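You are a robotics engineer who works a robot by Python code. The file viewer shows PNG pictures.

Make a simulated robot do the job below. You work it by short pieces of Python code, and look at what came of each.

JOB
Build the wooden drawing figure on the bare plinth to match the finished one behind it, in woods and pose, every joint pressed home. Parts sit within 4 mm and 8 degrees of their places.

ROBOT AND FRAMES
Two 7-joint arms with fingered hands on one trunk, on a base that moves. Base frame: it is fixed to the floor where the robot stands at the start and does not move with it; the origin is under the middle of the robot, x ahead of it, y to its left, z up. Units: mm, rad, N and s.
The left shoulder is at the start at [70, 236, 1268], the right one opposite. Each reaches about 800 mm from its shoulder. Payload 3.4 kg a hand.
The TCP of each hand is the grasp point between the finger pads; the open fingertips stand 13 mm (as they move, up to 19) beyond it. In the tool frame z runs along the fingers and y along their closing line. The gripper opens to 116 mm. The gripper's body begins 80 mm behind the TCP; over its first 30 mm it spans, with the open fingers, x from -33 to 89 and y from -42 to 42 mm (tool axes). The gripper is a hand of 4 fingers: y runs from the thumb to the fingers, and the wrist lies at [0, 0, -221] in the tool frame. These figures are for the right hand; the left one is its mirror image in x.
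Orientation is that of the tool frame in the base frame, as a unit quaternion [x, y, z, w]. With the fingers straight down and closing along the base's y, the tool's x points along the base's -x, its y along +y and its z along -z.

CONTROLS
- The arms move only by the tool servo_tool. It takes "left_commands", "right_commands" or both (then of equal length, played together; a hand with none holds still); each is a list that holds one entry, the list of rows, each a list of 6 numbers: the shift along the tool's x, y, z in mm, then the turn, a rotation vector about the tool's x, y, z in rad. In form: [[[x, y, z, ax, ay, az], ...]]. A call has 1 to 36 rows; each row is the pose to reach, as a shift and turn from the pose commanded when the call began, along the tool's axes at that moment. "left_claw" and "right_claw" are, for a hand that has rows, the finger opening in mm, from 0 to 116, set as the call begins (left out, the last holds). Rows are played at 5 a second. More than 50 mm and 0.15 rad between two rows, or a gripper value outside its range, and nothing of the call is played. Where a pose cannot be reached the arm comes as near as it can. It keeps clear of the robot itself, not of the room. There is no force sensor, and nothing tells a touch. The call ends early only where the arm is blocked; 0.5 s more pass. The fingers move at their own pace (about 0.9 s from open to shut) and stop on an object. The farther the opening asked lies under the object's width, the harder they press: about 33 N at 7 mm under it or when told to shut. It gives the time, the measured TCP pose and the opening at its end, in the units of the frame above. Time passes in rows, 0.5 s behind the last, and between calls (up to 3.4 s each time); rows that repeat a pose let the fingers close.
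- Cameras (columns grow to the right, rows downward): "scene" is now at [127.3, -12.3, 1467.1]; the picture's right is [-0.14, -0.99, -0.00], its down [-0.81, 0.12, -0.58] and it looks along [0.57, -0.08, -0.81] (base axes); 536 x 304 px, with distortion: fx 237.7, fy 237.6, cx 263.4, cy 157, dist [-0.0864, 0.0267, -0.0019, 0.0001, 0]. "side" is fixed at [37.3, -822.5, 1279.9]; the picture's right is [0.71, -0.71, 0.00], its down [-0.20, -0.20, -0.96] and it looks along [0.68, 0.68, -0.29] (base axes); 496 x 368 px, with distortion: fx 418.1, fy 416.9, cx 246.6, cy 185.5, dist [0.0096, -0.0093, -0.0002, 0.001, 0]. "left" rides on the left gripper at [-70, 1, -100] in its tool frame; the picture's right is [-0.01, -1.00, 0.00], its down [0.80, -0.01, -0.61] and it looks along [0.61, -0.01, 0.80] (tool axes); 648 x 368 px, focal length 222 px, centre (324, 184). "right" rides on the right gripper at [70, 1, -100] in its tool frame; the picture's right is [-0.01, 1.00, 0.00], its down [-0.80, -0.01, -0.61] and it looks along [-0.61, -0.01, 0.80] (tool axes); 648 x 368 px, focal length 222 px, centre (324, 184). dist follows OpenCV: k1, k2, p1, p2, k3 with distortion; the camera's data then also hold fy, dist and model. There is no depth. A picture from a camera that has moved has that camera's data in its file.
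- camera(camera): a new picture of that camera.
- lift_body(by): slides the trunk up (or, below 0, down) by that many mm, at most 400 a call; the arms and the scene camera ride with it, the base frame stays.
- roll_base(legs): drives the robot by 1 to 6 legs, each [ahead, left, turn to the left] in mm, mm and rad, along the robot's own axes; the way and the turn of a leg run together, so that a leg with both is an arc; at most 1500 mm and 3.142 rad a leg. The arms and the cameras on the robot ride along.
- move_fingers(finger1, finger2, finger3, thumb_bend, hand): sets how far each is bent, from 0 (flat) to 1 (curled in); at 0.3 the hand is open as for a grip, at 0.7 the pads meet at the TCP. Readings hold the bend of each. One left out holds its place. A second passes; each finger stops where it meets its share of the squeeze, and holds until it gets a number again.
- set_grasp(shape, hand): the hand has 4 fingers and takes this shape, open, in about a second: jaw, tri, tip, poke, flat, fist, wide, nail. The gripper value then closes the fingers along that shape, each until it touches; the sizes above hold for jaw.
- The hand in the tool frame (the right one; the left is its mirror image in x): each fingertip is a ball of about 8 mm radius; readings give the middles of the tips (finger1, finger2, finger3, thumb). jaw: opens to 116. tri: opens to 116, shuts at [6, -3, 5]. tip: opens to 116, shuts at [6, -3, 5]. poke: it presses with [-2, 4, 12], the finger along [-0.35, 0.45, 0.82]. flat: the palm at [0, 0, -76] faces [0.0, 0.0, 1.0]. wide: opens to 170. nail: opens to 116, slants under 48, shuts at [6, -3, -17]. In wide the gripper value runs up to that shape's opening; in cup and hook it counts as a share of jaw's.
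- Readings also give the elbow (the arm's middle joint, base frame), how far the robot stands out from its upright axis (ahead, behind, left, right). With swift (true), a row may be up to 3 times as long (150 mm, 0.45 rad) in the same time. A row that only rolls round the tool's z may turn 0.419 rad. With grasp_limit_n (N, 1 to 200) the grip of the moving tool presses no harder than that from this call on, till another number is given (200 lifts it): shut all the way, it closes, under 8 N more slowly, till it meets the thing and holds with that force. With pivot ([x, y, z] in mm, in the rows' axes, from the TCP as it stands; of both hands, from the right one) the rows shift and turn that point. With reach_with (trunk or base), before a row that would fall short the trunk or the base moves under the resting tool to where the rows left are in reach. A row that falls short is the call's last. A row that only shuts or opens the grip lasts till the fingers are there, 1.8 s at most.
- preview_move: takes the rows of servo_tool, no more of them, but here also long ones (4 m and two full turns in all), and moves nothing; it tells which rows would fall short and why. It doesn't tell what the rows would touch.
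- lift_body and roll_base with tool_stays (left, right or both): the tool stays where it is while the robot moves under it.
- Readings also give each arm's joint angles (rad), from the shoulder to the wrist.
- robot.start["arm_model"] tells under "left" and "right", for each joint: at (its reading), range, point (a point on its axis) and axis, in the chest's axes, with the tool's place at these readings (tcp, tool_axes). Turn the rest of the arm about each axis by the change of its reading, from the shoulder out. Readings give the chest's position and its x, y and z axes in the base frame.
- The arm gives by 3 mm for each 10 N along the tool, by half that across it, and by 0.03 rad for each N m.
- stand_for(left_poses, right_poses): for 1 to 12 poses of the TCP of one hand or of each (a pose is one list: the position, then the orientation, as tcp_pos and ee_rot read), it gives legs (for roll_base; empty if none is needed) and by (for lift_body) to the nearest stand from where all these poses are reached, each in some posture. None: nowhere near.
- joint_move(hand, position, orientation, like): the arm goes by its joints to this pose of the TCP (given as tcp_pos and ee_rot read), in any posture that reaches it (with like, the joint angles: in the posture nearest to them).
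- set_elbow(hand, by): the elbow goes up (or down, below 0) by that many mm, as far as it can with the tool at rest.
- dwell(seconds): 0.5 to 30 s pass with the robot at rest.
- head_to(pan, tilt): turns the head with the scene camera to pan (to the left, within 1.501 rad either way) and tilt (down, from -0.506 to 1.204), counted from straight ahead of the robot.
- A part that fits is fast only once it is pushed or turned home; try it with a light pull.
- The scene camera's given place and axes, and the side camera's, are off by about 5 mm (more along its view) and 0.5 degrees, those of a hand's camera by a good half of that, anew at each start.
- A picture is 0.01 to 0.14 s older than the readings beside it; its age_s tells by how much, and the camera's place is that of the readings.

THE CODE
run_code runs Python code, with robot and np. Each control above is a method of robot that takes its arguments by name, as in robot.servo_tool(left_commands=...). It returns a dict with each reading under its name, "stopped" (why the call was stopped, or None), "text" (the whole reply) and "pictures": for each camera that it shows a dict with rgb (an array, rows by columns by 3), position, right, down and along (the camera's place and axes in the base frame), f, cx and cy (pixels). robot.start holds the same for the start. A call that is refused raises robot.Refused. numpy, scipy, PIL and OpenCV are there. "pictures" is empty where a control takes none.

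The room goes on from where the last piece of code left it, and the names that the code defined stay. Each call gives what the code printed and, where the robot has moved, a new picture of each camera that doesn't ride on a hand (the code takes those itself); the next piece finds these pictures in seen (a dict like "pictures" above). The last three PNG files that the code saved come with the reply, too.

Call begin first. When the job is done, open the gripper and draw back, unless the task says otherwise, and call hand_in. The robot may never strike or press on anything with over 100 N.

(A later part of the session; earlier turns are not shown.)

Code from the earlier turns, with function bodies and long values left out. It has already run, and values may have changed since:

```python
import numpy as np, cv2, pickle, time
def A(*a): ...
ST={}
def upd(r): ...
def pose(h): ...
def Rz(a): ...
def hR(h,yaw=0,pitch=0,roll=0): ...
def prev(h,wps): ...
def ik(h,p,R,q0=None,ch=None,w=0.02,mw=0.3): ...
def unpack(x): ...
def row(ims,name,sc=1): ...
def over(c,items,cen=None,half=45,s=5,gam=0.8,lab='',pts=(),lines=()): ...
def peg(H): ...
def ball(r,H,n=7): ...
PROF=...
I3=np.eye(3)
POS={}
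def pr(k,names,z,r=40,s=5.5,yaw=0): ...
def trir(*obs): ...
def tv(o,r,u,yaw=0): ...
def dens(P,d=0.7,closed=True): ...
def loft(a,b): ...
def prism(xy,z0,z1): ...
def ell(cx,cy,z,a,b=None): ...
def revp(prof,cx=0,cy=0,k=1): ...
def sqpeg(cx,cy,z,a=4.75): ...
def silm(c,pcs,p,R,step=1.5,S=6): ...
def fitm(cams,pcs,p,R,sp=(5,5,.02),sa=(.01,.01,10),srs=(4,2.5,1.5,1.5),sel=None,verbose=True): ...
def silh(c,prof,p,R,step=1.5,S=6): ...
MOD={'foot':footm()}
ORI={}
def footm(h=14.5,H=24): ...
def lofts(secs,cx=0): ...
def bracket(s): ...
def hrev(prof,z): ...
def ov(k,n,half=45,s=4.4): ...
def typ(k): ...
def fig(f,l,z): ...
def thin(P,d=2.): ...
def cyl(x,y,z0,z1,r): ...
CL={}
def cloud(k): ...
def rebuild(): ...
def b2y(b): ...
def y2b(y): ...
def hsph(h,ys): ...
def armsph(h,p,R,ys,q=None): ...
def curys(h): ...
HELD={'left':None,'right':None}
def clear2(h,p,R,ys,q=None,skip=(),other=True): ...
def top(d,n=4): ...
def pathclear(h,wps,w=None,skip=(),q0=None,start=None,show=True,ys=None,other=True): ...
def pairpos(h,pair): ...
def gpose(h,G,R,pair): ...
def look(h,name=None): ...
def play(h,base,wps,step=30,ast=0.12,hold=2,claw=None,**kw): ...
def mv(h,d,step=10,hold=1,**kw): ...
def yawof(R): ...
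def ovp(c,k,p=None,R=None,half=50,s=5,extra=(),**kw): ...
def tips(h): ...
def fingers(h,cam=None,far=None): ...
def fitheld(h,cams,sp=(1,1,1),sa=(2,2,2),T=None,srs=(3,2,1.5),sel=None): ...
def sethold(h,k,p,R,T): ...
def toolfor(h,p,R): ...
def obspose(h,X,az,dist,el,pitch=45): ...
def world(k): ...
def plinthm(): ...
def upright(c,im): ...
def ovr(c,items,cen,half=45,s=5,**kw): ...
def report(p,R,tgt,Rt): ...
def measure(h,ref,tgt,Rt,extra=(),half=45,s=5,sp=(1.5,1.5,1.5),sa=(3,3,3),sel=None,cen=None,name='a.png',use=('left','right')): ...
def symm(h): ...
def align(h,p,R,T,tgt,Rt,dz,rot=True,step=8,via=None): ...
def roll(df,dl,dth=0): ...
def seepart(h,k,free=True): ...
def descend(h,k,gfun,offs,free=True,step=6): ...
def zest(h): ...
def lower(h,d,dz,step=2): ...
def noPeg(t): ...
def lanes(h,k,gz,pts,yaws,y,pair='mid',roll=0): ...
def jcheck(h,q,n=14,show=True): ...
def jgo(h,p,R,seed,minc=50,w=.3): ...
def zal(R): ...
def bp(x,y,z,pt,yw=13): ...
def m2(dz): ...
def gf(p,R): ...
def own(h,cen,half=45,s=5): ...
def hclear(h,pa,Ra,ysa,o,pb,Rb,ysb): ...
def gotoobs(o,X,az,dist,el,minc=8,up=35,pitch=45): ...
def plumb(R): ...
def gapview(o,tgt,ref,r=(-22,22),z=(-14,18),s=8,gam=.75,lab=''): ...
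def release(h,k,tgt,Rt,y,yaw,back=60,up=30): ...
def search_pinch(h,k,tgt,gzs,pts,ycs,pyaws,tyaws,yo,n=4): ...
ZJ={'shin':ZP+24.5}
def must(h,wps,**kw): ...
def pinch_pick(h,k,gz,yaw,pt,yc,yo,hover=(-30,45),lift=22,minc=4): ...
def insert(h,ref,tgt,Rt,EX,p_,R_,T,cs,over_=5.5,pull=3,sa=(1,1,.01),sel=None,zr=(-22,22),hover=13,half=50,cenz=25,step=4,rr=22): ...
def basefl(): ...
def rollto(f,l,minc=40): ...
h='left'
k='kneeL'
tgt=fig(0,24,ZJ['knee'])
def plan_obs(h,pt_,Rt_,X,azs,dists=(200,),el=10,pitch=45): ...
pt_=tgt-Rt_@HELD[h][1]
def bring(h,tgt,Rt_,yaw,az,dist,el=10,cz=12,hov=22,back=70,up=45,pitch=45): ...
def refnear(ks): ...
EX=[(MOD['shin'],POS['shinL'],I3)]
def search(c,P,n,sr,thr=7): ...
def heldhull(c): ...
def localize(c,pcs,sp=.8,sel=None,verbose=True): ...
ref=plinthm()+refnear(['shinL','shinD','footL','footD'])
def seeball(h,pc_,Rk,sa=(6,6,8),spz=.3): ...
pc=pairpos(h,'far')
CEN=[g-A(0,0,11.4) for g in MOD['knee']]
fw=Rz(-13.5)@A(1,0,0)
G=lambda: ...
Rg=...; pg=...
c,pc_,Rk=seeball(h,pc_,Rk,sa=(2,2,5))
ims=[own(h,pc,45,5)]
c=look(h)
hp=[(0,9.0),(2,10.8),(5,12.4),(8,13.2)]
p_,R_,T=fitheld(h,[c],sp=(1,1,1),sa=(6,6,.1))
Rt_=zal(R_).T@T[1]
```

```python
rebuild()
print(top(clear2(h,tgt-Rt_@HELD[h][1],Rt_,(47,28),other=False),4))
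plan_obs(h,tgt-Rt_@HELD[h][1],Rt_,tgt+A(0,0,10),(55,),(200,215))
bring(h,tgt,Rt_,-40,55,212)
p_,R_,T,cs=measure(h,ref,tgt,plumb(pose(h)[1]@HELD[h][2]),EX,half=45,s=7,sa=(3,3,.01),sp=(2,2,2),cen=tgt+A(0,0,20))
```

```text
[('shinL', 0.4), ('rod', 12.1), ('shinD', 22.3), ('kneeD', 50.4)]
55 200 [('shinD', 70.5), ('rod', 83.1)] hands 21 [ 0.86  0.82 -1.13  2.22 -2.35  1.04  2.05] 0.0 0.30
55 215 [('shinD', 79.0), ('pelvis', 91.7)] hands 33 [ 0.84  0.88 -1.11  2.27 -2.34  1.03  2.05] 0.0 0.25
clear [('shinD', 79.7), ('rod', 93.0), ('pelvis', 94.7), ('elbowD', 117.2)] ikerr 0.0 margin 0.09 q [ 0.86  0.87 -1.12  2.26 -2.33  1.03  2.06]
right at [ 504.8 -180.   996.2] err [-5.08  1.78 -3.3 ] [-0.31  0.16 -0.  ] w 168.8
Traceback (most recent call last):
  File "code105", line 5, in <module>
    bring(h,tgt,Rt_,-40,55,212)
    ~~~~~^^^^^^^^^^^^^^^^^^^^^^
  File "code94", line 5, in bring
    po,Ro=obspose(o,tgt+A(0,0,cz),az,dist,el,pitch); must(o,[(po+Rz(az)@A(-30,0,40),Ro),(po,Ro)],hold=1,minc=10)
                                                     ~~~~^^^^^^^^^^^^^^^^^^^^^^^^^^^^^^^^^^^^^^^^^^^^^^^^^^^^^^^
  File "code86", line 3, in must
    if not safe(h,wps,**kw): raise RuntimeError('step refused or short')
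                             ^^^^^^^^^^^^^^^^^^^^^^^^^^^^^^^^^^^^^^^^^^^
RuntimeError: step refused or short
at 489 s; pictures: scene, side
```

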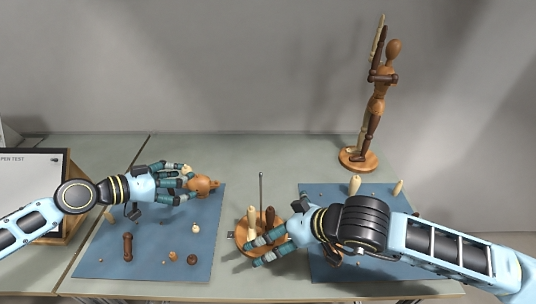

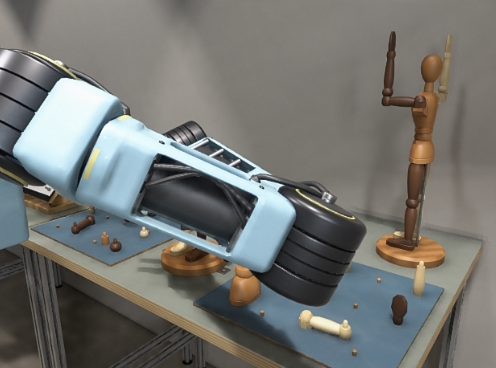

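```python
import inspect
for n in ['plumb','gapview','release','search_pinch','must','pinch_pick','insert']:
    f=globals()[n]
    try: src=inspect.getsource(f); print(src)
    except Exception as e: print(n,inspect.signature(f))
print(h,k,tgt,Rt_,HELD,ZJ, pose('left'),pose('right'))
print({t:np.round(np.array(v),1).tolist() for t,v in PROF.items()})
print(len(ref),type(EX),len(EX))
print({k_:v for k_,v in ST.items()})
```

```text
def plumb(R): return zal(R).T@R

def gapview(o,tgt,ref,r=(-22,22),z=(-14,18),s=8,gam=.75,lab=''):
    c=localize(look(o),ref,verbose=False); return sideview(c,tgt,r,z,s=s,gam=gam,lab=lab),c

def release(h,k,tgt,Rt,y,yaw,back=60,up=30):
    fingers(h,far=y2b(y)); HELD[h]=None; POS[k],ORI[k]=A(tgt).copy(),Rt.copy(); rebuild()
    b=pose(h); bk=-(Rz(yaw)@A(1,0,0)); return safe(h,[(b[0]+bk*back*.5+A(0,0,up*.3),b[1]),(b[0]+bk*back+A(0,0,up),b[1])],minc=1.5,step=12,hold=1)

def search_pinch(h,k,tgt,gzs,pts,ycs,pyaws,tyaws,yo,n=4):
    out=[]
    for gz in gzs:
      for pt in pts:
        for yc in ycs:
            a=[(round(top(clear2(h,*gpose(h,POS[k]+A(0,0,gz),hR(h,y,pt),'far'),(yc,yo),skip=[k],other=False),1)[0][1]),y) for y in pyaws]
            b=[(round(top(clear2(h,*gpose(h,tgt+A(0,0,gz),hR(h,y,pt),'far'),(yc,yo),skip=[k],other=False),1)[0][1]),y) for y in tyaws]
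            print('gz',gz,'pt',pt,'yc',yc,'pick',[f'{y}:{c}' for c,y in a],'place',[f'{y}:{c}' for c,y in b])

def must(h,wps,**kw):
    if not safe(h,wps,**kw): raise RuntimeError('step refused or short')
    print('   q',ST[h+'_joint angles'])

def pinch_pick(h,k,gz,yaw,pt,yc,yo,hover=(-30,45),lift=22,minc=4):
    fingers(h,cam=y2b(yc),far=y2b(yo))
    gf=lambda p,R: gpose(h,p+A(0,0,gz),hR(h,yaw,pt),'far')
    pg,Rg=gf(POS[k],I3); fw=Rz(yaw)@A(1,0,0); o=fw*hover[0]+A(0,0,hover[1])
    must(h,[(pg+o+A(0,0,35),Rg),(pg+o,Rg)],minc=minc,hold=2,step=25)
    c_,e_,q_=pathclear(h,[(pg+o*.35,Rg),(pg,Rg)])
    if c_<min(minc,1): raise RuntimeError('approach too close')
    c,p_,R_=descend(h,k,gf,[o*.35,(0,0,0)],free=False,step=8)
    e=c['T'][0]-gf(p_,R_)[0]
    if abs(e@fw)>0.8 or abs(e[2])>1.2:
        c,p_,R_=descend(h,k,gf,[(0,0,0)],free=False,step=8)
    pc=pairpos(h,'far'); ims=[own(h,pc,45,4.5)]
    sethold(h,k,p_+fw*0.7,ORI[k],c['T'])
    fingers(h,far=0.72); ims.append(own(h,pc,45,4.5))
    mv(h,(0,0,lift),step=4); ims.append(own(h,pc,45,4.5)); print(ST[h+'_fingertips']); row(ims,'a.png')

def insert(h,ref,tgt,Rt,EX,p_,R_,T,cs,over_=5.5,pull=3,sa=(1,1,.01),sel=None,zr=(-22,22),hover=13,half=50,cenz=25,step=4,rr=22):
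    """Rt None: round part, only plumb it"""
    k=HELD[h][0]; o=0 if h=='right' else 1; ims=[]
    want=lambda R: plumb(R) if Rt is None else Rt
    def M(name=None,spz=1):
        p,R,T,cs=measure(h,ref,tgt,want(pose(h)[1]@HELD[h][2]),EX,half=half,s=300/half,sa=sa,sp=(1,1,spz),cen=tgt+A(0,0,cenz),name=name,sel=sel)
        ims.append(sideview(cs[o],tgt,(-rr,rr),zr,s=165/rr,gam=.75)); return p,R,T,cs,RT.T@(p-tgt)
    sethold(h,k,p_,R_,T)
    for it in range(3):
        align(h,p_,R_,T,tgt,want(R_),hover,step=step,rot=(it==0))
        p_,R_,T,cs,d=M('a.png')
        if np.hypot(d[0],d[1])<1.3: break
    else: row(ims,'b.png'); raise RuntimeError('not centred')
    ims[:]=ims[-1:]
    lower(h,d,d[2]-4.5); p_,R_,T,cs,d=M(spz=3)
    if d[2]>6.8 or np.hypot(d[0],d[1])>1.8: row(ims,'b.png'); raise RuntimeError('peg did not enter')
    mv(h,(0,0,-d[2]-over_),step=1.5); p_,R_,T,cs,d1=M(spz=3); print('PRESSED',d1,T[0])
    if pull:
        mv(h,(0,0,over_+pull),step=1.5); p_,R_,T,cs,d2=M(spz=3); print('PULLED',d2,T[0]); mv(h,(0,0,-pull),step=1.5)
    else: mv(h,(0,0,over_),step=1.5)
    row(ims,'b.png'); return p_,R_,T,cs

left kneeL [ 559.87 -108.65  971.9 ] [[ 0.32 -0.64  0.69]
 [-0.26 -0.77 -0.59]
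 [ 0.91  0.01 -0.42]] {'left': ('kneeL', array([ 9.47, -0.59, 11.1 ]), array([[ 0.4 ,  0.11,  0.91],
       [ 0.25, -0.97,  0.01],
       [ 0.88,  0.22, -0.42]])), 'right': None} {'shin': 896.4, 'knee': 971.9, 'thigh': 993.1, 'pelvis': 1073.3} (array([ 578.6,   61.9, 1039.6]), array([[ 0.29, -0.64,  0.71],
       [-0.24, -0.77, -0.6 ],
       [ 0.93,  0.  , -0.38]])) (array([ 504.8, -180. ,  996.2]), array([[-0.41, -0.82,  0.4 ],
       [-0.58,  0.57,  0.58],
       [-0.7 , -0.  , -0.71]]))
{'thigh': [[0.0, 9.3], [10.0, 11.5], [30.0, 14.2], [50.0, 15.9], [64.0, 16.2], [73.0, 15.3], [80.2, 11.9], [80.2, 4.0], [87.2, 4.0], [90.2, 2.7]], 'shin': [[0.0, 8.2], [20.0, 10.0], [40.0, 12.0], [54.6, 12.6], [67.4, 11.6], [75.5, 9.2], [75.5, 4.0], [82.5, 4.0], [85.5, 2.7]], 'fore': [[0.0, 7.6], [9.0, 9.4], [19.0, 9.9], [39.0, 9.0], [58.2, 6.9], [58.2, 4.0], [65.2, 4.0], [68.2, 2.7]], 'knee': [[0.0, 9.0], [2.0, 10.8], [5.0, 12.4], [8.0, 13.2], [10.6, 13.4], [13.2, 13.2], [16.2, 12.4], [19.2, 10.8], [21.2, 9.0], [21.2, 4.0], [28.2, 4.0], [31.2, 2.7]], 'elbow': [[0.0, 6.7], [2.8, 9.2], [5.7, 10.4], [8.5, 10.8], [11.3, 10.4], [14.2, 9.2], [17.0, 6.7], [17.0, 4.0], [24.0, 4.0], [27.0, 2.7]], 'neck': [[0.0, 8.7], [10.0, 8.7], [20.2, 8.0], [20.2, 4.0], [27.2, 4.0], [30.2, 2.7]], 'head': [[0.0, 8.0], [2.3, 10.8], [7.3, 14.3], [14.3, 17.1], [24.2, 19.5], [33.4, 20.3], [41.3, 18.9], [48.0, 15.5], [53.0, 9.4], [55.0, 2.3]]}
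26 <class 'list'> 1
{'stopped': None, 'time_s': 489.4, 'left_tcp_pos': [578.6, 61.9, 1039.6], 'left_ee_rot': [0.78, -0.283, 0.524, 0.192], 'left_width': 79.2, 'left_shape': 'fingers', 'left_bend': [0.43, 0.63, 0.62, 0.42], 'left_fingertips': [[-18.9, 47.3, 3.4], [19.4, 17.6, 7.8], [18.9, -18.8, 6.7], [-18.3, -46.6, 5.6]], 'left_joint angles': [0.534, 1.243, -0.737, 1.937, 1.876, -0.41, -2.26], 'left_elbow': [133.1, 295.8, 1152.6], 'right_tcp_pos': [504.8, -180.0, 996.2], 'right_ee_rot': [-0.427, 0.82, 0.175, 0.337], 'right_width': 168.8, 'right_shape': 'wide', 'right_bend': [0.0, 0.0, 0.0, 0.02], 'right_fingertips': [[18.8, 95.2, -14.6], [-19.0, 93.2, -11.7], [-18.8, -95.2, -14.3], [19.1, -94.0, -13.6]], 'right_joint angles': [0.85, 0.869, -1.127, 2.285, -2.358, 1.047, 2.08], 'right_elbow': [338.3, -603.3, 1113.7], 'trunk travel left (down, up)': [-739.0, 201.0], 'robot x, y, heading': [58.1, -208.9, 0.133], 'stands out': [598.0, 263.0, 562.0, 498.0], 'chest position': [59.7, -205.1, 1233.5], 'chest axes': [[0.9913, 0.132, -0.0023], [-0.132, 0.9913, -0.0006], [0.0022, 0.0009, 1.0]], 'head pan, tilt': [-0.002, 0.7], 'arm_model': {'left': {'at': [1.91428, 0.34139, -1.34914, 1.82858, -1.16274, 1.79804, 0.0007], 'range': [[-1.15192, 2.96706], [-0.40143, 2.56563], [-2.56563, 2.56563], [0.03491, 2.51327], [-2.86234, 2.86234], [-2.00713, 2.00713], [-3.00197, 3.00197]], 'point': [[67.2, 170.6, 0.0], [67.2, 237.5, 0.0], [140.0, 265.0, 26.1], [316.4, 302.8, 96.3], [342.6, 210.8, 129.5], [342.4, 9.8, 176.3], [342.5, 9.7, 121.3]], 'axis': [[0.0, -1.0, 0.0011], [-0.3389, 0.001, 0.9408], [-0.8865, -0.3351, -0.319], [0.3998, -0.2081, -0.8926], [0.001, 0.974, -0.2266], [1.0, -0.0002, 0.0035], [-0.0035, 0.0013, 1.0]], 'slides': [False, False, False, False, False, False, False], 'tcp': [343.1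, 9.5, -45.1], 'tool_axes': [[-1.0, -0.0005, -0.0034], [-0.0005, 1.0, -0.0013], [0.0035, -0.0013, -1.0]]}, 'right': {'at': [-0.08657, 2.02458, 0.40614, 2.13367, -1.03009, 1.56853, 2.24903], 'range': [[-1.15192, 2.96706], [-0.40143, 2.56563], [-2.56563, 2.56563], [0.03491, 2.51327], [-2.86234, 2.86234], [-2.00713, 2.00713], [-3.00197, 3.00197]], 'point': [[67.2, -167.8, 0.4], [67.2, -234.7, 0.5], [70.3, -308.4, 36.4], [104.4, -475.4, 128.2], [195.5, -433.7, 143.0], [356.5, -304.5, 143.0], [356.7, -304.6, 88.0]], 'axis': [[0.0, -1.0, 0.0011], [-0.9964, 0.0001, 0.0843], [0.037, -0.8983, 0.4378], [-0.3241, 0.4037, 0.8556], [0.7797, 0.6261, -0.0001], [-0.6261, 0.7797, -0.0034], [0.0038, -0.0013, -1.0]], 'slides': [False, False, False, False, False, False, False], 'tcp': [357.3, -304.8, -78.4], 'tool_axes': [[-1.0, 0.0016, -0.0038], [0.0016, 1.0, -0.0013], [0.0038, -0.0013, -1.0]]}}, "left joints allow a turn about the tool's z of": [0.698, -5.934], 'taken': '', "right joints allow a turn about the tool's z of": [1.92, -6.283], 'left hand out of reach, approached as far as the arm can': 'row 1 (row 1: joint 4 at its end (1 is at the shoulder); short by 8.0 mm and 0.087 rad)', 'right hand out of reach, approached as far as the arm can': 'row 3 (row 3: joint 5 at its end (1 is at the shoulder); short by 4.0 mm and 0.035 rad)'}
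at 489 s; pictures: none, as the robot has not moved
```

```python
bring(h,tgt,Rt_,-40,None,212)
p_,R_,T,cs=measure(h,ref,tgt,plumb(pose(h)[1]@HELD[h][2]),EX,half=45,s=6,sa=(4,4,.01),sp=(1.5,1.5,1.5),cen=tgt+A(0,0,20))
print(ST['left_fingertips'])
```

```text
clear [('rod', 11.9), ('shinL', 13.6), ('otherarm', 23.8), ('shinD', 35.4)] ikerr 0.1 margin 0.18 q [ 0.43  0.81 -0.82  2.11  0.68 -0.59 -1.36]
left at [ 549.9 -103.3  988.9] err [ 1.18 -3.21 -1.04] [-0.16 -0.14 -0.02] w 79.2
   q [0.457, 0.845, -0.864, 2.119, 0.653, -0.564, -1.306]
loc left [-0.07 -0.62  0.21]
loc right [-0.12  0.3   0.26]
fit [ 559.62 -110.55  993.23] yaw -54.6 tilt [-1.25  0.45] n [91, 48] med 0.28 sd [0.43 0.38 0.17 1.11 1.29 0.02]
offset f,l,z [-0.5  -1.84 21.33] rot about f,l,z [-0.62 -1.17  0.04]
[[-18.9, 47.3, 3.4], [19.4, 17.6, 7.8], [18.9, -18.8, 6.7], [-18.3, -46.6, 5.6]]
at 492 s; pictures: scene, side, a.png
```

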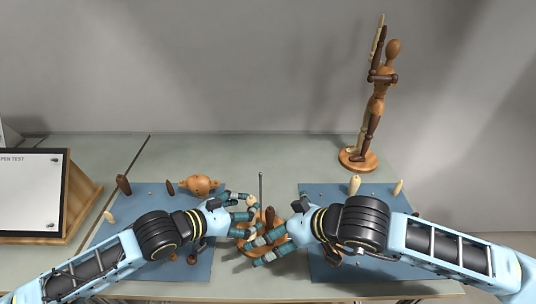

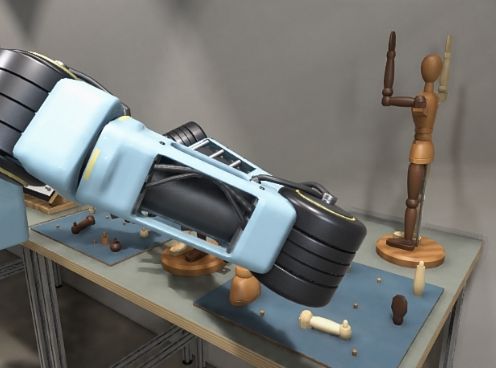

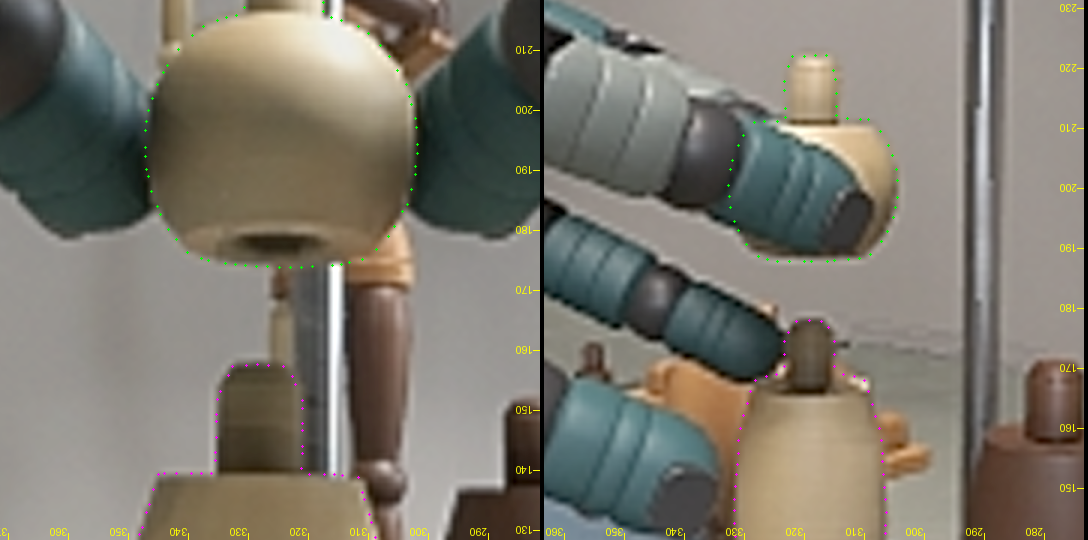

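```python
p_,R_,T,cs=insert(h,ref,tgt,None,EX,p_,R_,T,cs,over_=1.5,pull=0,sa=(2,2,.01),half=45,cenz=12,zr=(-16,34))
print(ST['left_fingertips'])
```

```text
in hand [ 9.32 -0.81 10.64]
left at [ 548.8 -100.4  982.2] err [-0.07  0.15  1.06] [ 0.02 -0.37  0.09] w 79.2
loc left [-0.7  -0.45 -0.34]
loc right [-0.1   0.57  0.15]
fit [ 560.28 -108.71  986.74] yaw -54.5 tilt [-0.54  0.14] n [95, 46] med 0.27 sd [0.4  0.36 0.15 1.09 1.24 0.02]
offset f,l,z [ 0.4  -0.11 14.84] rot about f,l,z [-0.21 -0.52 -0.02]
left at [ 549.7 -101.2  971.8] err [ 1.31 -0.86 -0.06] [0. 0. 0.] w 79.2
loc left [ 0.18 -1.12 -0.34]
loc right [-0.15  0.47  0.22]
fit [ 560.21 -108.52  976.48] yaw -54.5 tilt [-0.45  0.17] n [89, 44] med 0.30 sd [0.49 0.44 0.19 1.31 1.43 0.02]
offset f,l,z [0.36 0.09 4.58] rot about f,l,z [-0.23 -0.42 -0.04]
left at [ 548.8 -100.2  966.6] err [-0.9   1.    0.88] [0. 0. 0.] w 79.2
loc left [ 0.32 -0.08 -0.93]
loc right [-0.13  0.51  0.18]
fit [ 559.16 -108.63  971.29] yaw -54.5 tilt [ 0.51 -0.65] n [78, 43] med 0.35 sd [0.53 0.46 0.24 1.29 1.48 0.02]
offset f,l,z [-0.7   0.11 -0.61] rot about f,l,z [0.71 0.42 0.01]
PRESSED [-0.7   0.11 -0.61] [ 548.45 -100.68  967.48]
left at [ 549.3 -100.   967.1] err [ 0.5  0.2 -1. ] [0. 0. 0.] w 79.2
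[[-18.9, 47.3, 3.4], [19.4, 17.6, 7.8], [18.3, -18.4, 7.4], [-18.3, -46.6, 5.6]]
at 498 s; pictures: scene, side, a.png, b.png
```

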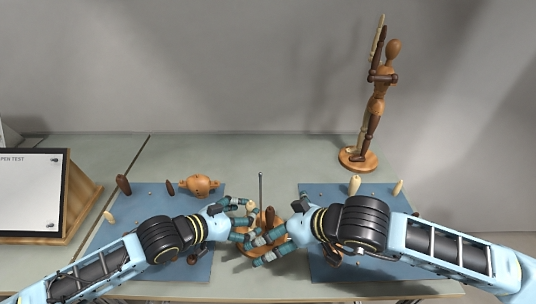

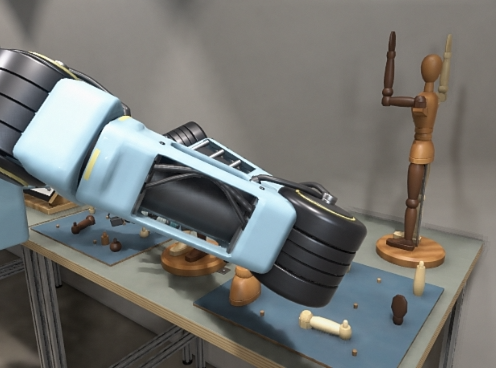

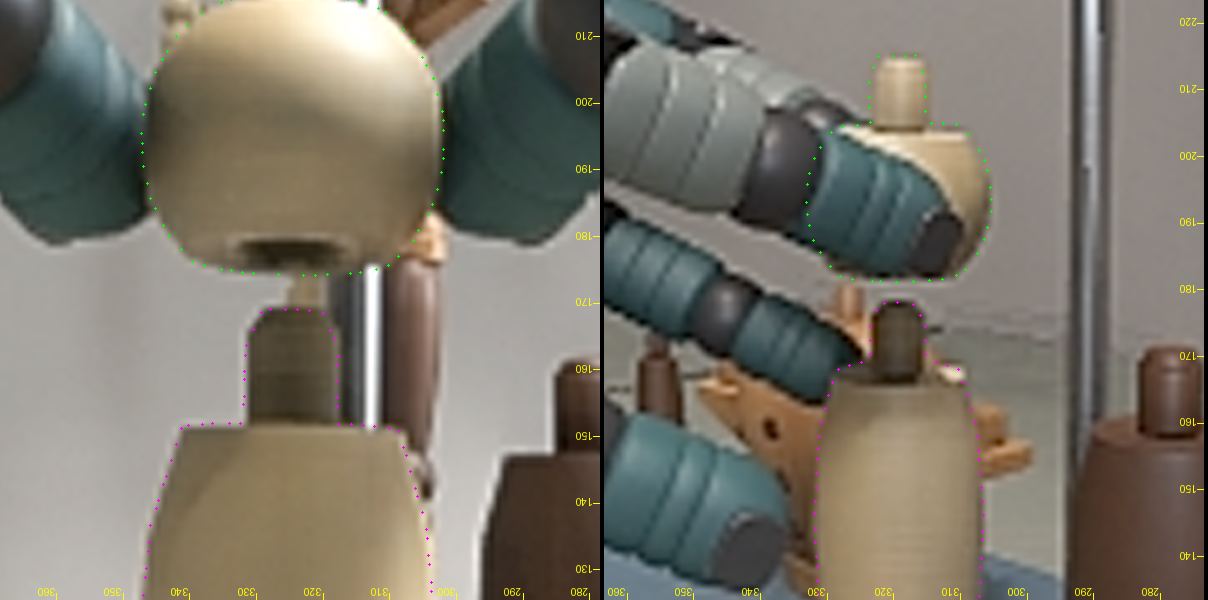

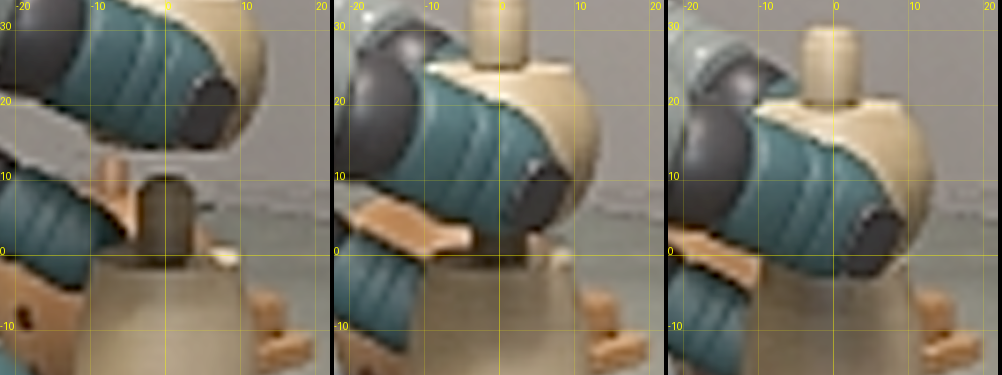

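```python
fingers(h,far=y2b(30))
g1,c=gapview('right',tgt,ref,z=(-14,34),s=7)
mv(h,(0,0,5.5),step=2)
fingers(h,far=0.72)
g2,c=gapview('right',tgt,ref,z=(-14,34),s=7)
mv(h,(0,0,-3.5),step=1.2)
g3,c=gapview('right',tgt,ref,z=(-14,34),s=7); print(ST['left_fingertips'])
mv(h,(0,0,3.5),step=1.5)
fingers(h,far=y2b(32))
g4,c=gapview('right',tgt,ref,z=(-14,34),s=7)
row([g1,g2,g3,g4],'a.png')
cl=localize(look('left'),ref); p,R=fitm([cl,c],MOD['knee'],tgt,I3,sp=(1,1,1),sa=(2,2,.01)); report(p,R,tgt,I3)
row([ovr(cl,[(MOD['knee'],p,R)],tgt+A(0,0,8),half=50,s=5)],'b.png')
```

```text
tips [[-18.9, 47.3, 3.4], [19.1, 30.3, 5.5], [19.3, -32.0, 5.6], [-18.3, -46.6, 5.6]] bend [0.43, 0.54, 0.54, 0.42] w 79.2 None
left at [ 549.3 -100.1  972.8] err [-0.9  0.1 -0.4] [0. 0. 0.] w 79.2
tips [[-18.9, 47.3, 3.4], [18.5, 17.9, 5.7], [19.5, -18.1, 5.7], [-18.3, -46.6, 5.6]] bend [0.43, 0.63, 0.63, 0.42] w 79.2 None
left at [ 549.5 -100.3  972.5] err [ 0.5 -0.9  2. ] [-0.09 -0.24  0.01] w 79.2
[[-18.9, 47.3, 3.4], [19.2, 18.5, 6.9], [19.5, -18.1, 5.7], [-18.3, -46.6, 5.6]]
left at [ 549.9 -101.5  973.4] err [ 0.4 -1.2 -2.6] [ 0.05  0.25 -0.16] w 79.2
tips [[-18.9, 47.3, 3.4], [19.1, 33.1, 5.6], [19.6, -32.5, 4.8], [-18.3, -46.6, 5.6]] bend [0.43, 0.53, 0.53, 0.42] w 79.2 None
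loc left [-0.13  0.03 -0.34]
fit [ 559.81 -108.86  971.46] yaw 0.0 tilt [-0.2   0.24] n [83, 51] med 0.35 sd [0.47 0.43 0.19 1.33 1.42 0.02]
offset f,l,z [-0.09 -0.2  -0.44] rot about f,l,z [-0.26 -0.16 -0.  ]
at 504 s; pictures: scene, side, a.png, b.png
```

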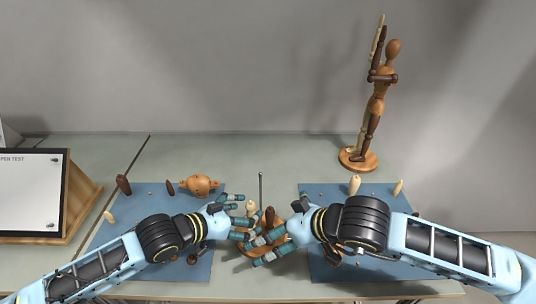

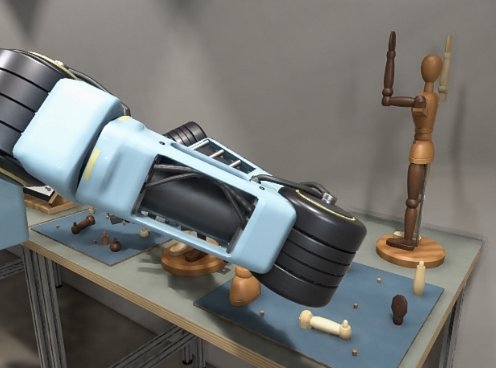

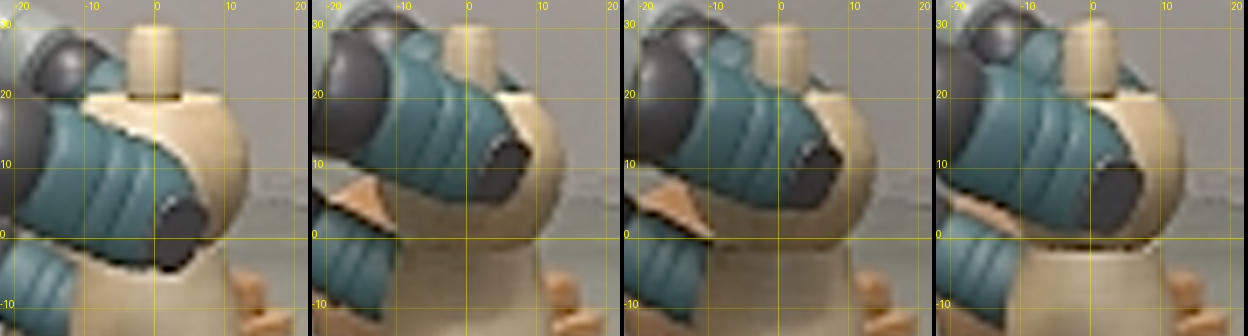

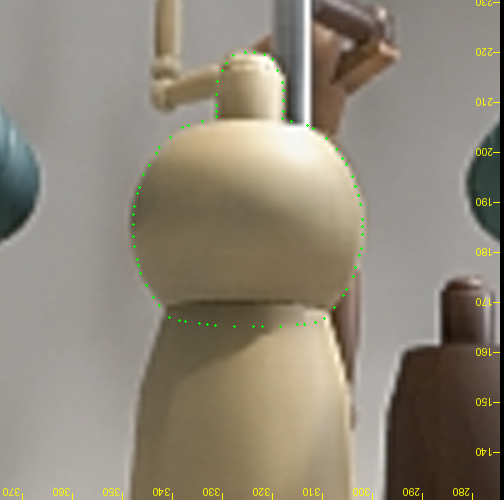

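```python
HELD[h]=None; POS['kneeL'],ORI['kneeL']=tgt.copy(),I3.copy(); rebuild()
b=pose('left'); bk=-(Rz(-40)@A(1,0,0))
must('left',[(b[0]+bk*35+A(0,0,6),b[1]),(b[0]+bk*70+A(0,0,40),b[1]),(b[0]+bk*110+A(0,60,150),b[1])],minc=1.5,step=25,hold=1)
b=pose('right')
must('right',[(b[0]+A(-20,-30,60),b[1]),(A(470,-290,1130),b[1])],minc=5,hold=1)
for yw in (30,45,60,75,90,105):
    for pt in (45,55):
        p,R=gpose('right',POS['kneeD']+A(0,0,12.2),hR('right',yw,pt),'far')
        q,e,mg=ik('right',p,R,A(0.85,0.87,-1.13,2.0,-2.0,1.0,-1.2),w=.05)
        print(yw,pt,top(clear2('right',p,R,(46,28),q,skip=['kneeD'],other=False),3),q,'%.1f %.2f'%(e,mg))
```

```text
clear [('kneeL', 13.9), ('shinL', 22.6), ('otherarm', 25.2), ('shinD', 33.9)] ikerr 0.1 margin 0.05 q [ 0.66  1.79 -0.77  2.46  1.94 -0.27 -1.92]
left at [ 464.8   32.8 1122.5] err [-0.64  2.99  0.3 ] [ 0.09  0.24 -0.01] w 79.2
   q [0.637, 1.812, -0.75, 2.456, 2.014, -0.26, -1.991]
clear [('shinD', 86.5), ('pelvis', 94.8), ('rod', 97.2), ('kneeL', 118.5)] ikerr 3.6 margin 0.00 q [ 1.04  1.41 -0.78  2.51 -1.61  1.04  1.87]
right at [ 475.7 -291.4 1129.8] err [ 5.7 -1.4 -0.2] [ 0.08 -0.01  0.18] w 168.8
   q [1.012, 1.405, -0.757, 2.515, -1.627, 1.04, 1.871]
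30 45 [('neck', 0.7), ('table', 3.9), ('mpegs', 28.5)] [ 1.34 -0.21 -1.99  1.48 -2.63  1.17  0.16] 0.0 0.19
30 55 [('table', 4.0), ('neck', 5.0), ('mpegs', 31.7)] [ 1.4  -0.27 -2.15  1.52 -2.79  1.21  0.42] 0.0 0.07
45 45 [('table', 3.9), ('neck', 6.0), ('mpegs', 25.7)] [ 1.34 -0.08 -1.98  1.56 -2.68  0.96 -0.06] 0.0 0.19
45 55 [('table', 4.0), ('neck', 11.8), ('mpegs', 31.1)] [ 1.6  -0.26 -2.31  1.62 -2.86  0.93  0.54] 0.1 0.00
60 45 [('table', 3.9), ('neck', 17.9), ('mpegs', 29.5)] [ 1.18  0.07 -1.79  1.58 -2.65  0.8  -0.54] 0.0 0.22
60 55 [('table', 4.0), ('neck', 22.9), ('mpegs', 36.0)] [ 0.92  0.18 -1.58  1.63 -2.86  0.75 -0.7 ] 15.4 0.00
75 45 [('table', 3.9), ('neck', 29.2), ('elbowL', 29.9)] [ 0.89  0.14 -1.44  1.54 -2.42  0.79 -1.32] 0.0 0.44
75 55 [('table', 4.0), ('elbowL', 33.9), ('neck', 34.1)] [ 0.71  0.2  -1.33  1.59 -2.54  0.63 -1.41] 0.0 0.33
90 45 [('table', 3.9), ('elbowL', 34.6), ('neck', 39.8)] [ 0.9   0.13 -1.39  1.42 -2.03  0.78 -1.86] 0.0 0.53
90 55 [('table', 4.0), ('kneeL', 34.6), ('elbowL', 36.0)] [ 0.82  0.2  -1.35  1.45 -1.94  0.6  -2.02] 0.0 0.60
105 45 [('table', 3.9), ('kneeL', 10.6), ('rod', 17.8)] [ 0.88  0.05 -1.26  1.24 -1.78  0.95 -2.36] 0.0 0.45
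105 55 [('kneeL', -6.0), ('table', 4.0), ('shinL', 5.9)] [ 0.77  0.09 -1.16  1.24 -1.65  0.88 -2.58] 0.0 0.42
at 508 s; pictures: scene, side
```

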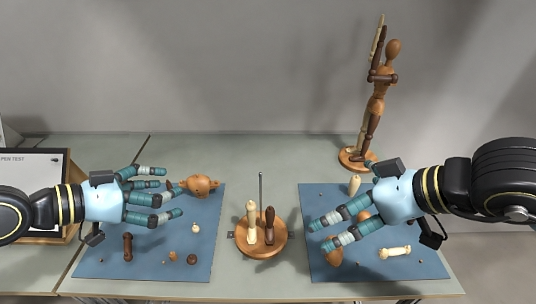

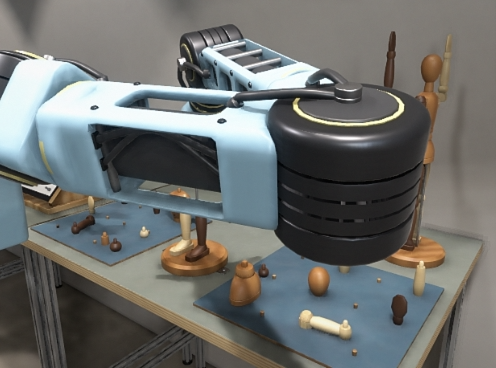

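```python
b=pose('left'); must('left',[(A(520,190,1170),hR('left',-40,45,180))],minc=20,hold=1)
upd(robot.set_grasp(shape='jaw',hand='right'))
must('right',[(A(500,-290,1150),hR('right',55,47,90))],minc=20,hold=0,ast=.14)
must('right',[(A(500,-260,1150),hR('right',60,50,0))],minc=20,hold=1,ast=.14)
h='right';k='kneeD'
pg,Rg=gpose(h,POS[k]+A(0,0,12.2),hR(h,72,50),'far')
wps=[(A(430,-120,1130),Rg),(pg+A(-10,-30,90),Rg),(pg,Rg)]
pathclear(h,wps,ys=(46,28)); print(prev(h,wps))
```

```text
clear [('easel', 168.9), ('rod', 182.1), ('kneeL', 191.9), ('shinL', 204.0)] ikerr 0.0 margin 0.11 q [ 0.88  1.42 -0.52  1.78  1.93 -1.26 -2.08]
left at [ 517.   188.8 1172.7] err [-3.  -1.2  2.7] [-0.15  0.11 -0.2 ] w 79.2
   q [0.853, 1.433, -0.487, 1.792, 1.948, -1.262, -2.082]
clear [('rod', 158.5), ('pelvis', 164.3), ('shinD', 212.5), ('kneeL', 219.9)] ikerr 0.0 margin 0.01 q [ 1.05  1.35 -0.75  2.42 -1.59  1.05  0.24]
right at [ 499.1 -294.1 1151.3] err [-0.9 -4.1  1.3] [ 0.18 -0.11  0.08] w 116.1
   q [1.021, 1.377, -0.714, 2.436, -1.574, 1.044, 0.234]
clear [('rod', 153.8), ('pelvis', 163.7), ('shinD', 200.7), ('kneeL', 208.9)] ikerr 0.0 margin 0.09 q [ 1.03  1.25 -0.77  2.39 -1.63  1.02 -1.38]
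right at [ 498.3 -259.8 1149. ] err [-1.7  0.2 -1. ] [0.07 0.04 0.01] w 116.1
   q [1.072, 1.267, -0.805, 2.409, -1.623, 1.009, -1.36]
clear [('table', 3.9), ('kneeD', 6.7), ('neck', 29.5), ('elbowL', 32.0)] ikerr 0.0 margin 0.09 q [ 0.89  0.18 -1.5   1.58 -2.56  0.69 -1.14]
every row is in reach
right fingertips at the last pose, as now bent (base frame): [[528.0, 35.0, 898.0], [520.0, 11.0, 869.0], [394.0, 52.0, 869.0], [402.0, 75.0, 898.0]]
at 517 s; pictures: scene, side
```

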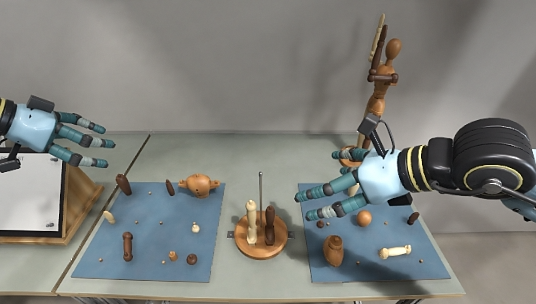

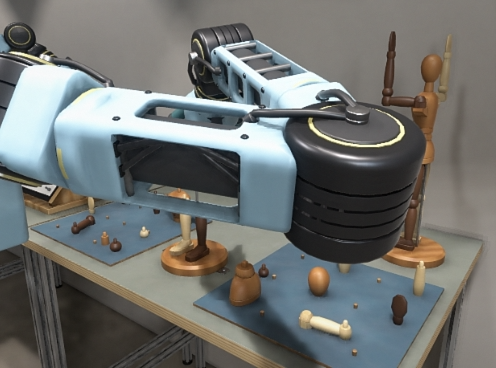

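```python
fingers(h,cam=y2b(46),far=y2b(30))
must(h,[(A(430,-120,1130),Rg)],minc=20)
pinch_pick(h,k,12.0,72,50,46,30,lift=25,minc=3)
```

```text
tips [[19.1, 48.3, 5.7], [-18.8, 35.3, 5.5], [-19.1, -34.7, 6.4], [19.2, -47.0, 5.2]] bend [0.43, 0.51, 0.51, 0.43] w 79.8 None
clear [('rod', 93.2), ('kneeL', 140.5), ('shinD', 153.5), ('shinL', 156.7)] ikerr 0.0 margin 0.09 q [ 1.17  0.73 -1.05  2.38 -1.97  1.15 -1.12]
right at [ 427.2 -119.8 1131. ] err [-2.8  0.2  1. ] [-0.02  0.03  0.23] w 79.3
   q [1.166, 0.721, -1.033, 2.396, -1.972, 1.173, -1.108]
tips [[18.8, 46.8, 4.8], [-19.6, 31.3, 5.8], [-19.0, -30.9, 4.0], [19.2, -47.0, 5.2]] bend [0.43, 0.54, 0.54, 0.43] w 79.3 None
clear [('kneeD', 39.8), ('table', 48.7), ('kneeL', 63.4), ('plinth', 67.5)] ikerr 0.0 margin 0.14 q [ 0.91  0.3  -1.44  1.82 -2.54  0.82 -1.12]
right at [451.1   9.6 930.2] err [ 0.04 -0.89 -0.41] [-0.29 -0.05 -0.09] w 79.3
   q [0.894, 0.295, -1.422, 1.819, -2.548, 0.838, -1.133]
clear [('table', 3.7), ('kneeD', 10.0), ('neck', 30.0), ('elbowL', 31.2)] ikerr 0.0 margin 0.29 q [ 0.87  0.19 -1.48  1.59 -2.57  0.7  -1.16]
fit [457.16  29.95 856.1 ] yaw 0.0 tilt [ 0. -0.] n [60] med 0.10 sd [0.17 0.19 0.04 0.02 0.02 0.02]
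right at [457.1  27.  901.5] err [ 0.5  -1.23  0.14] [-0.29 -0.05 -0.09] w 79.3
fit [457.97  30.67 856.1 ] yaw -0.0 tilt [-0. -0.] n [72] med 0.09 sd [0.13 0.13 0.04 0.02 0.02 0.02]
right at [459.8  39.1 884.9] err [-0.85  0.17 -0.71] [0.17 0.1  0.01] w 79.3
fit [457.14  31.12 856.1 ] yaw -0.0 tilt [0. 0.] n [81] med 0.10 sd [0.11 0.12 0.04 0.02 0.02 0.02]
grasp error (tool axes) [0.76 0.53 0.84] world [0.85 0.91 0.04]
fit [457.14  31.1  856.1 ] yaw -0.0 tilt [-0.  0.] n [81] med 0.14 sd [0.11 0.12 0.04 0.02 0.02 0.02]
right at [462.2  38.4 887.1] err [ 2.38 -0.97  1.49] [0.17 0.1  0.01] w 79.3
fit [457.82  31.4  856.1 ] yaw 0.0 tilt [-0. -0.] n [80] med 0.14 sd [0.12 0.12 0.04 0.02 0.02 0.02]
grasp error (tool axes) [ 0.46  1.31 -1.1 ] world [ 1.08 -0.93  1.06]
in hand [-28.25  -1.23  13.86]
tips [[18.8, 46.8, 4.8], [-19.1, 18.2, 7.1], [-19.3, -18.9, 7.0], [19.2, -47.0, 5.2]] bend [0.43, 0.63, 0.62, 0.43] w 79.3 None
right at [461.1  39.4 911.2] err [-1.3  1.9 -0.6] [0. 0. 0.] w 79.3
[[18.8, 46.8, 4.8], [-19.1, 18.2, 7.1], [-19.3, -20.5, 6.9], [19.2, -47.0, 5.2]]
at 530 s; pictures: scene, side, a.png
```

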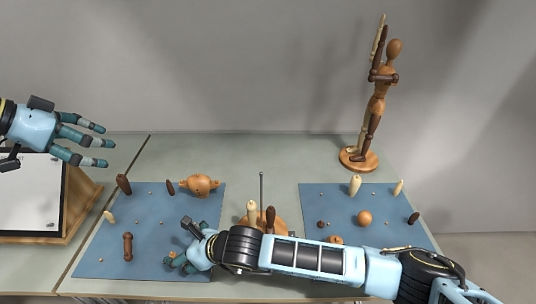

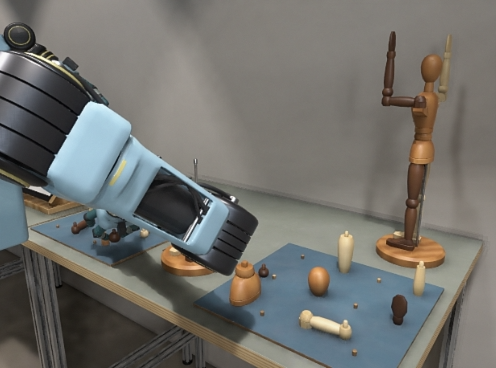

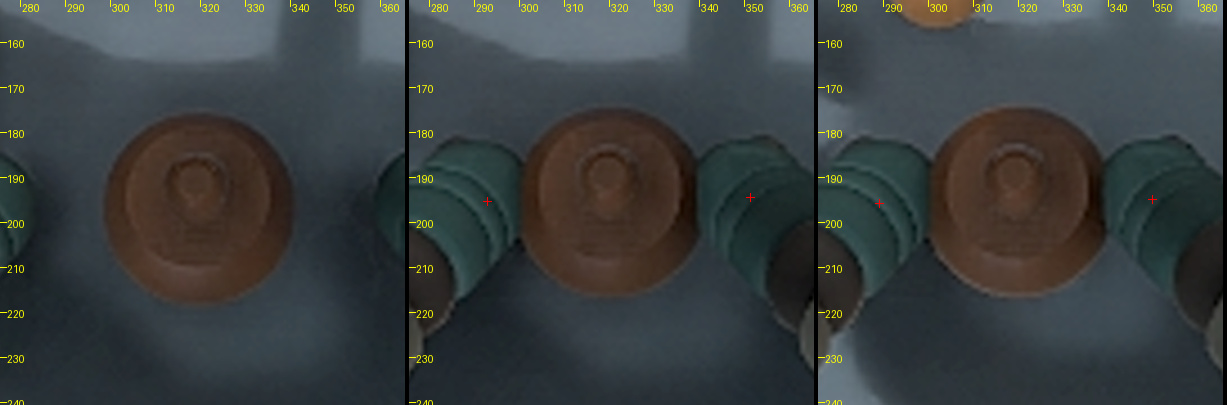

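```python
b=pose(h)
must(h,[(b[0]+A(-10,-25,70),b[1]),(A(440,-100,1080),b[1]),(A(470,-230,1090),hR(h,55,50))],minc=8,hold=1)
tgt=fig(0,-24,ZJ['knee']); Rt_=hR(h,55,50); pt_=tgt-Rt_@HELD[h][1]
print(top(clear2(h,pt_,Rt_,(46,32))))
upd(robot.set_grasp(shape='wide',hand='left'))
plan_obs(h,pt_,Rt_,tgt+A(0,0,12),(-30,-40,-50),(200,215))
```

```text
clear [('neck', 41.8), ('table', 43.3), ('elbowL', 58.4), ('rod', 67.7)] ikerr 9.8 margin 0.00 q [ 1.09  1.2  -1.07  2.51 -2.02  0.95 -1.05]
right hand would fall short: row 3 (row 3: joint 4 at its end (1 is at the shoulder); short by 42.0 mm and 0.087 rad; the last pose is in reach with the trunk moved by -100.0 mm; with reach_with the robot looks for a place from which the rows are in reach)
Traceback (most recent call last):
  File "code118", line 2, in <module>
    must(h,[(b[0]+A(-10,-25,70),b[1]),(A(440,-100,1080),b[1]),(A(470,-230,1090),hR(h,55,50))],minc=8,hold=1)
    ~~~~^^^^^^^^^^^^^^^^^^^^^^^^^^^^^^^^^^^^^^^^^^^^^^^^^^^^^^^^^^^^^^^^^^^^^^^^^^^^^^^^^^^^^^^^^^^^^^^^^^^^
  File "code86", line 3, in must
    if not safe(h,wps,**kw): raise RuntimeError('step refused or short')
                             ^^^^^^^^^^^^^^^^^^^^^^^^^^^^^^^^^^^^^^^^^^^
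RuntimeError: step refused or short
at 530 s; pictures: scene, side
```

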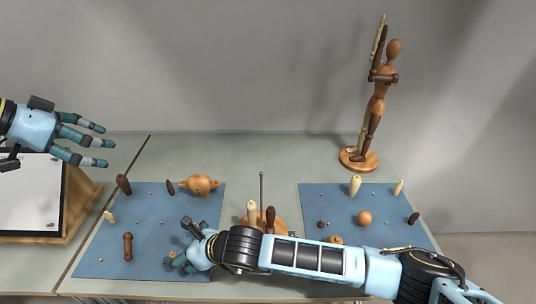

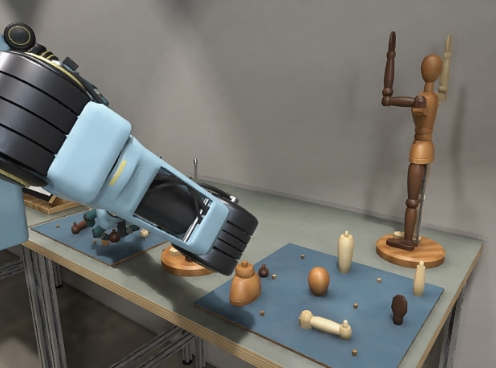

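```python
b=pose(h)
must(h,[(b[0]+A(-10,-25,70),b[1]),(A(455,-80,1060),b[1]),(A(510,-195,1060),hR(h,58,50))],minc=8,hold=1)
tgt=fig(0,-24,ZJ['knee']); Rt_=hR(h,55,50); pt_=tgt-Rt_@HELD[h][1]
print(top(clear2(h,pt_,Rt_,(46,32))))
upd(robot.set_grasp(shape='wide',hand='left'))
plan_obs(h,pt_,Rt_,tgt+A(0,0,12),(-30,-40,-50),(200,215))
```

```text
clear [('rod', 33.9), ('neck', 41.8), ('table', 43.3), ('elbowL', 58.4)] ikerr 0.0 margin 0.17 q [ 1.03  1.03 -1.12  2.34 -2.13  0.92 -1.12]
right at [ 506.3 -194.9 1059.5] err [-3.7  0.1 -0.5] [ 0.07 -0.04  0.22] w 79.3
   q [0.979, 1.016, -1.075, 2.365, -2.149, 0.955, -1.122]
[('shinD', 0.4), ('kneeL', 9.9), ('rod', 11.9), ('shinL', 21.8)]
-30 200 [('kneeL', 59.2), ('shinL', 70.7)] hands 28 [ 0.58  0.65 -0.89  2.3   0.54 -1.31 -1.03] 0.0 0.22
-30 215 [('kneeL', 69.1), ('shinL', 80.1)] hands 39 [ 0.55  0.7  -0.87  2.35  0.54 -1.32 -1.02] 0.0 0.16
-40 200 [('kneeL', 60.3), ('shinL', 71.7)] hands 37 [ 0.61  0.75 -0.85  2.23  0.78 -1.17 -1.26] 0.0 0.28
-40 215 [('kneeL', 69.1), ('shinL', 80.1)] hands 49 [ 0.58  0.8  -0.82  2.29  0.8  -1.16 -1.26] 0.0 0.23
-50 200 [('kneeL', 63.5), ('shinL', 74.6)] hands 41 [ 0.69  0.81 -0.86  2.13  1.05 -1.06 -1.54] 0.0 0.38
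-50 215 [('kneeL', 71.2), ('shinL', 82.0)] hands 52 [ 0.66  0.87 -0.83  2.17  1.08 -1.05 -1.55] 0.0 0.34
at 534 s; pictures: scene, side
```

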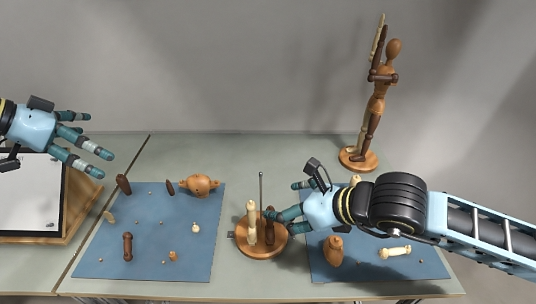

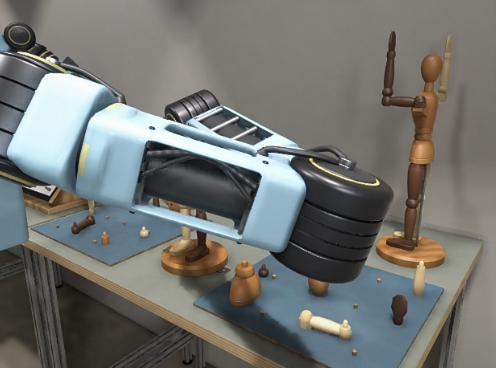

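```python
ref=plinthm()+refnear(['footD','footL','shinL','shinD','kneeL']); EX=[(MOD['shin'],POS['shinD'],ORI['shinD'])]
bring(h,tgt,Rt_,55,-37,205,back=45,up=50)
p_,R_,T,cs=measure(h,ref,tgt,plumb(pose(h)[1]@HELD[h][2]),EX,half=45,s=6,sa=(4,4,.01),sp=(1.5,1.5,1.5),cen=tgt+A(0,0,20))
print(ST[h+'_fingertips'])
```

```text
clear [('otherarm', 18.3), ('kneeL', 61.5), ('shinL', 72.8), ('rod', 86.5)] ikerr 0.0 margin 0.10 q [ 0.73  0.82 -0.99  2.28  0.74 -1.13 -1.09]
left at [ 503.6 -105.9  996.6] err [ 1.98  0.37 -1.68] [ 0.28 -0.22 -0.07] w 169.8
   q [0.709, 0.819, -0.976, 2.276, 0.735, -1.126, -1.107]
clear [('rod', 11.9), ('shinD', 13.5), ('kneeL', 24.3), ('otherarm', 28.1)] ikerr 0.0 margin 0.20 q [ 1.    0.75 -1.15  2.04 -2.26  0.93 -1.15]
right at [ 574.5 -149.7 1024.5] err [2.92 1.05 0.05] [ 0.01 -0.12 -0.22] w 79.3
   q [1.009, 0.752, -1.169, 2.037, -2.267, 0.923, -1.141]
loc left [-0.54 -0.27 -0.01]
loc right [-0.21  0.6   1.07]
fit [ 569.84 -154.99  991.59] yaw -17.1 tilt [ 1.51 -2.28] n [49, 47] med 0.21 sd [0.61 0.56 0.43 2.6  3.3  0.02]
offset f,l,z [ 3.72  0.74 19.69] rot about f,l,z [2.46 1.19 0.08]
[[18.8, 46.8, 4.8], [-19.1, 18.2, 7.1], [-19.2, -18.9, 7.3], [19.2, -47.0, 5.2]]
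at 539 s; pictures: scene, side, a.png
```

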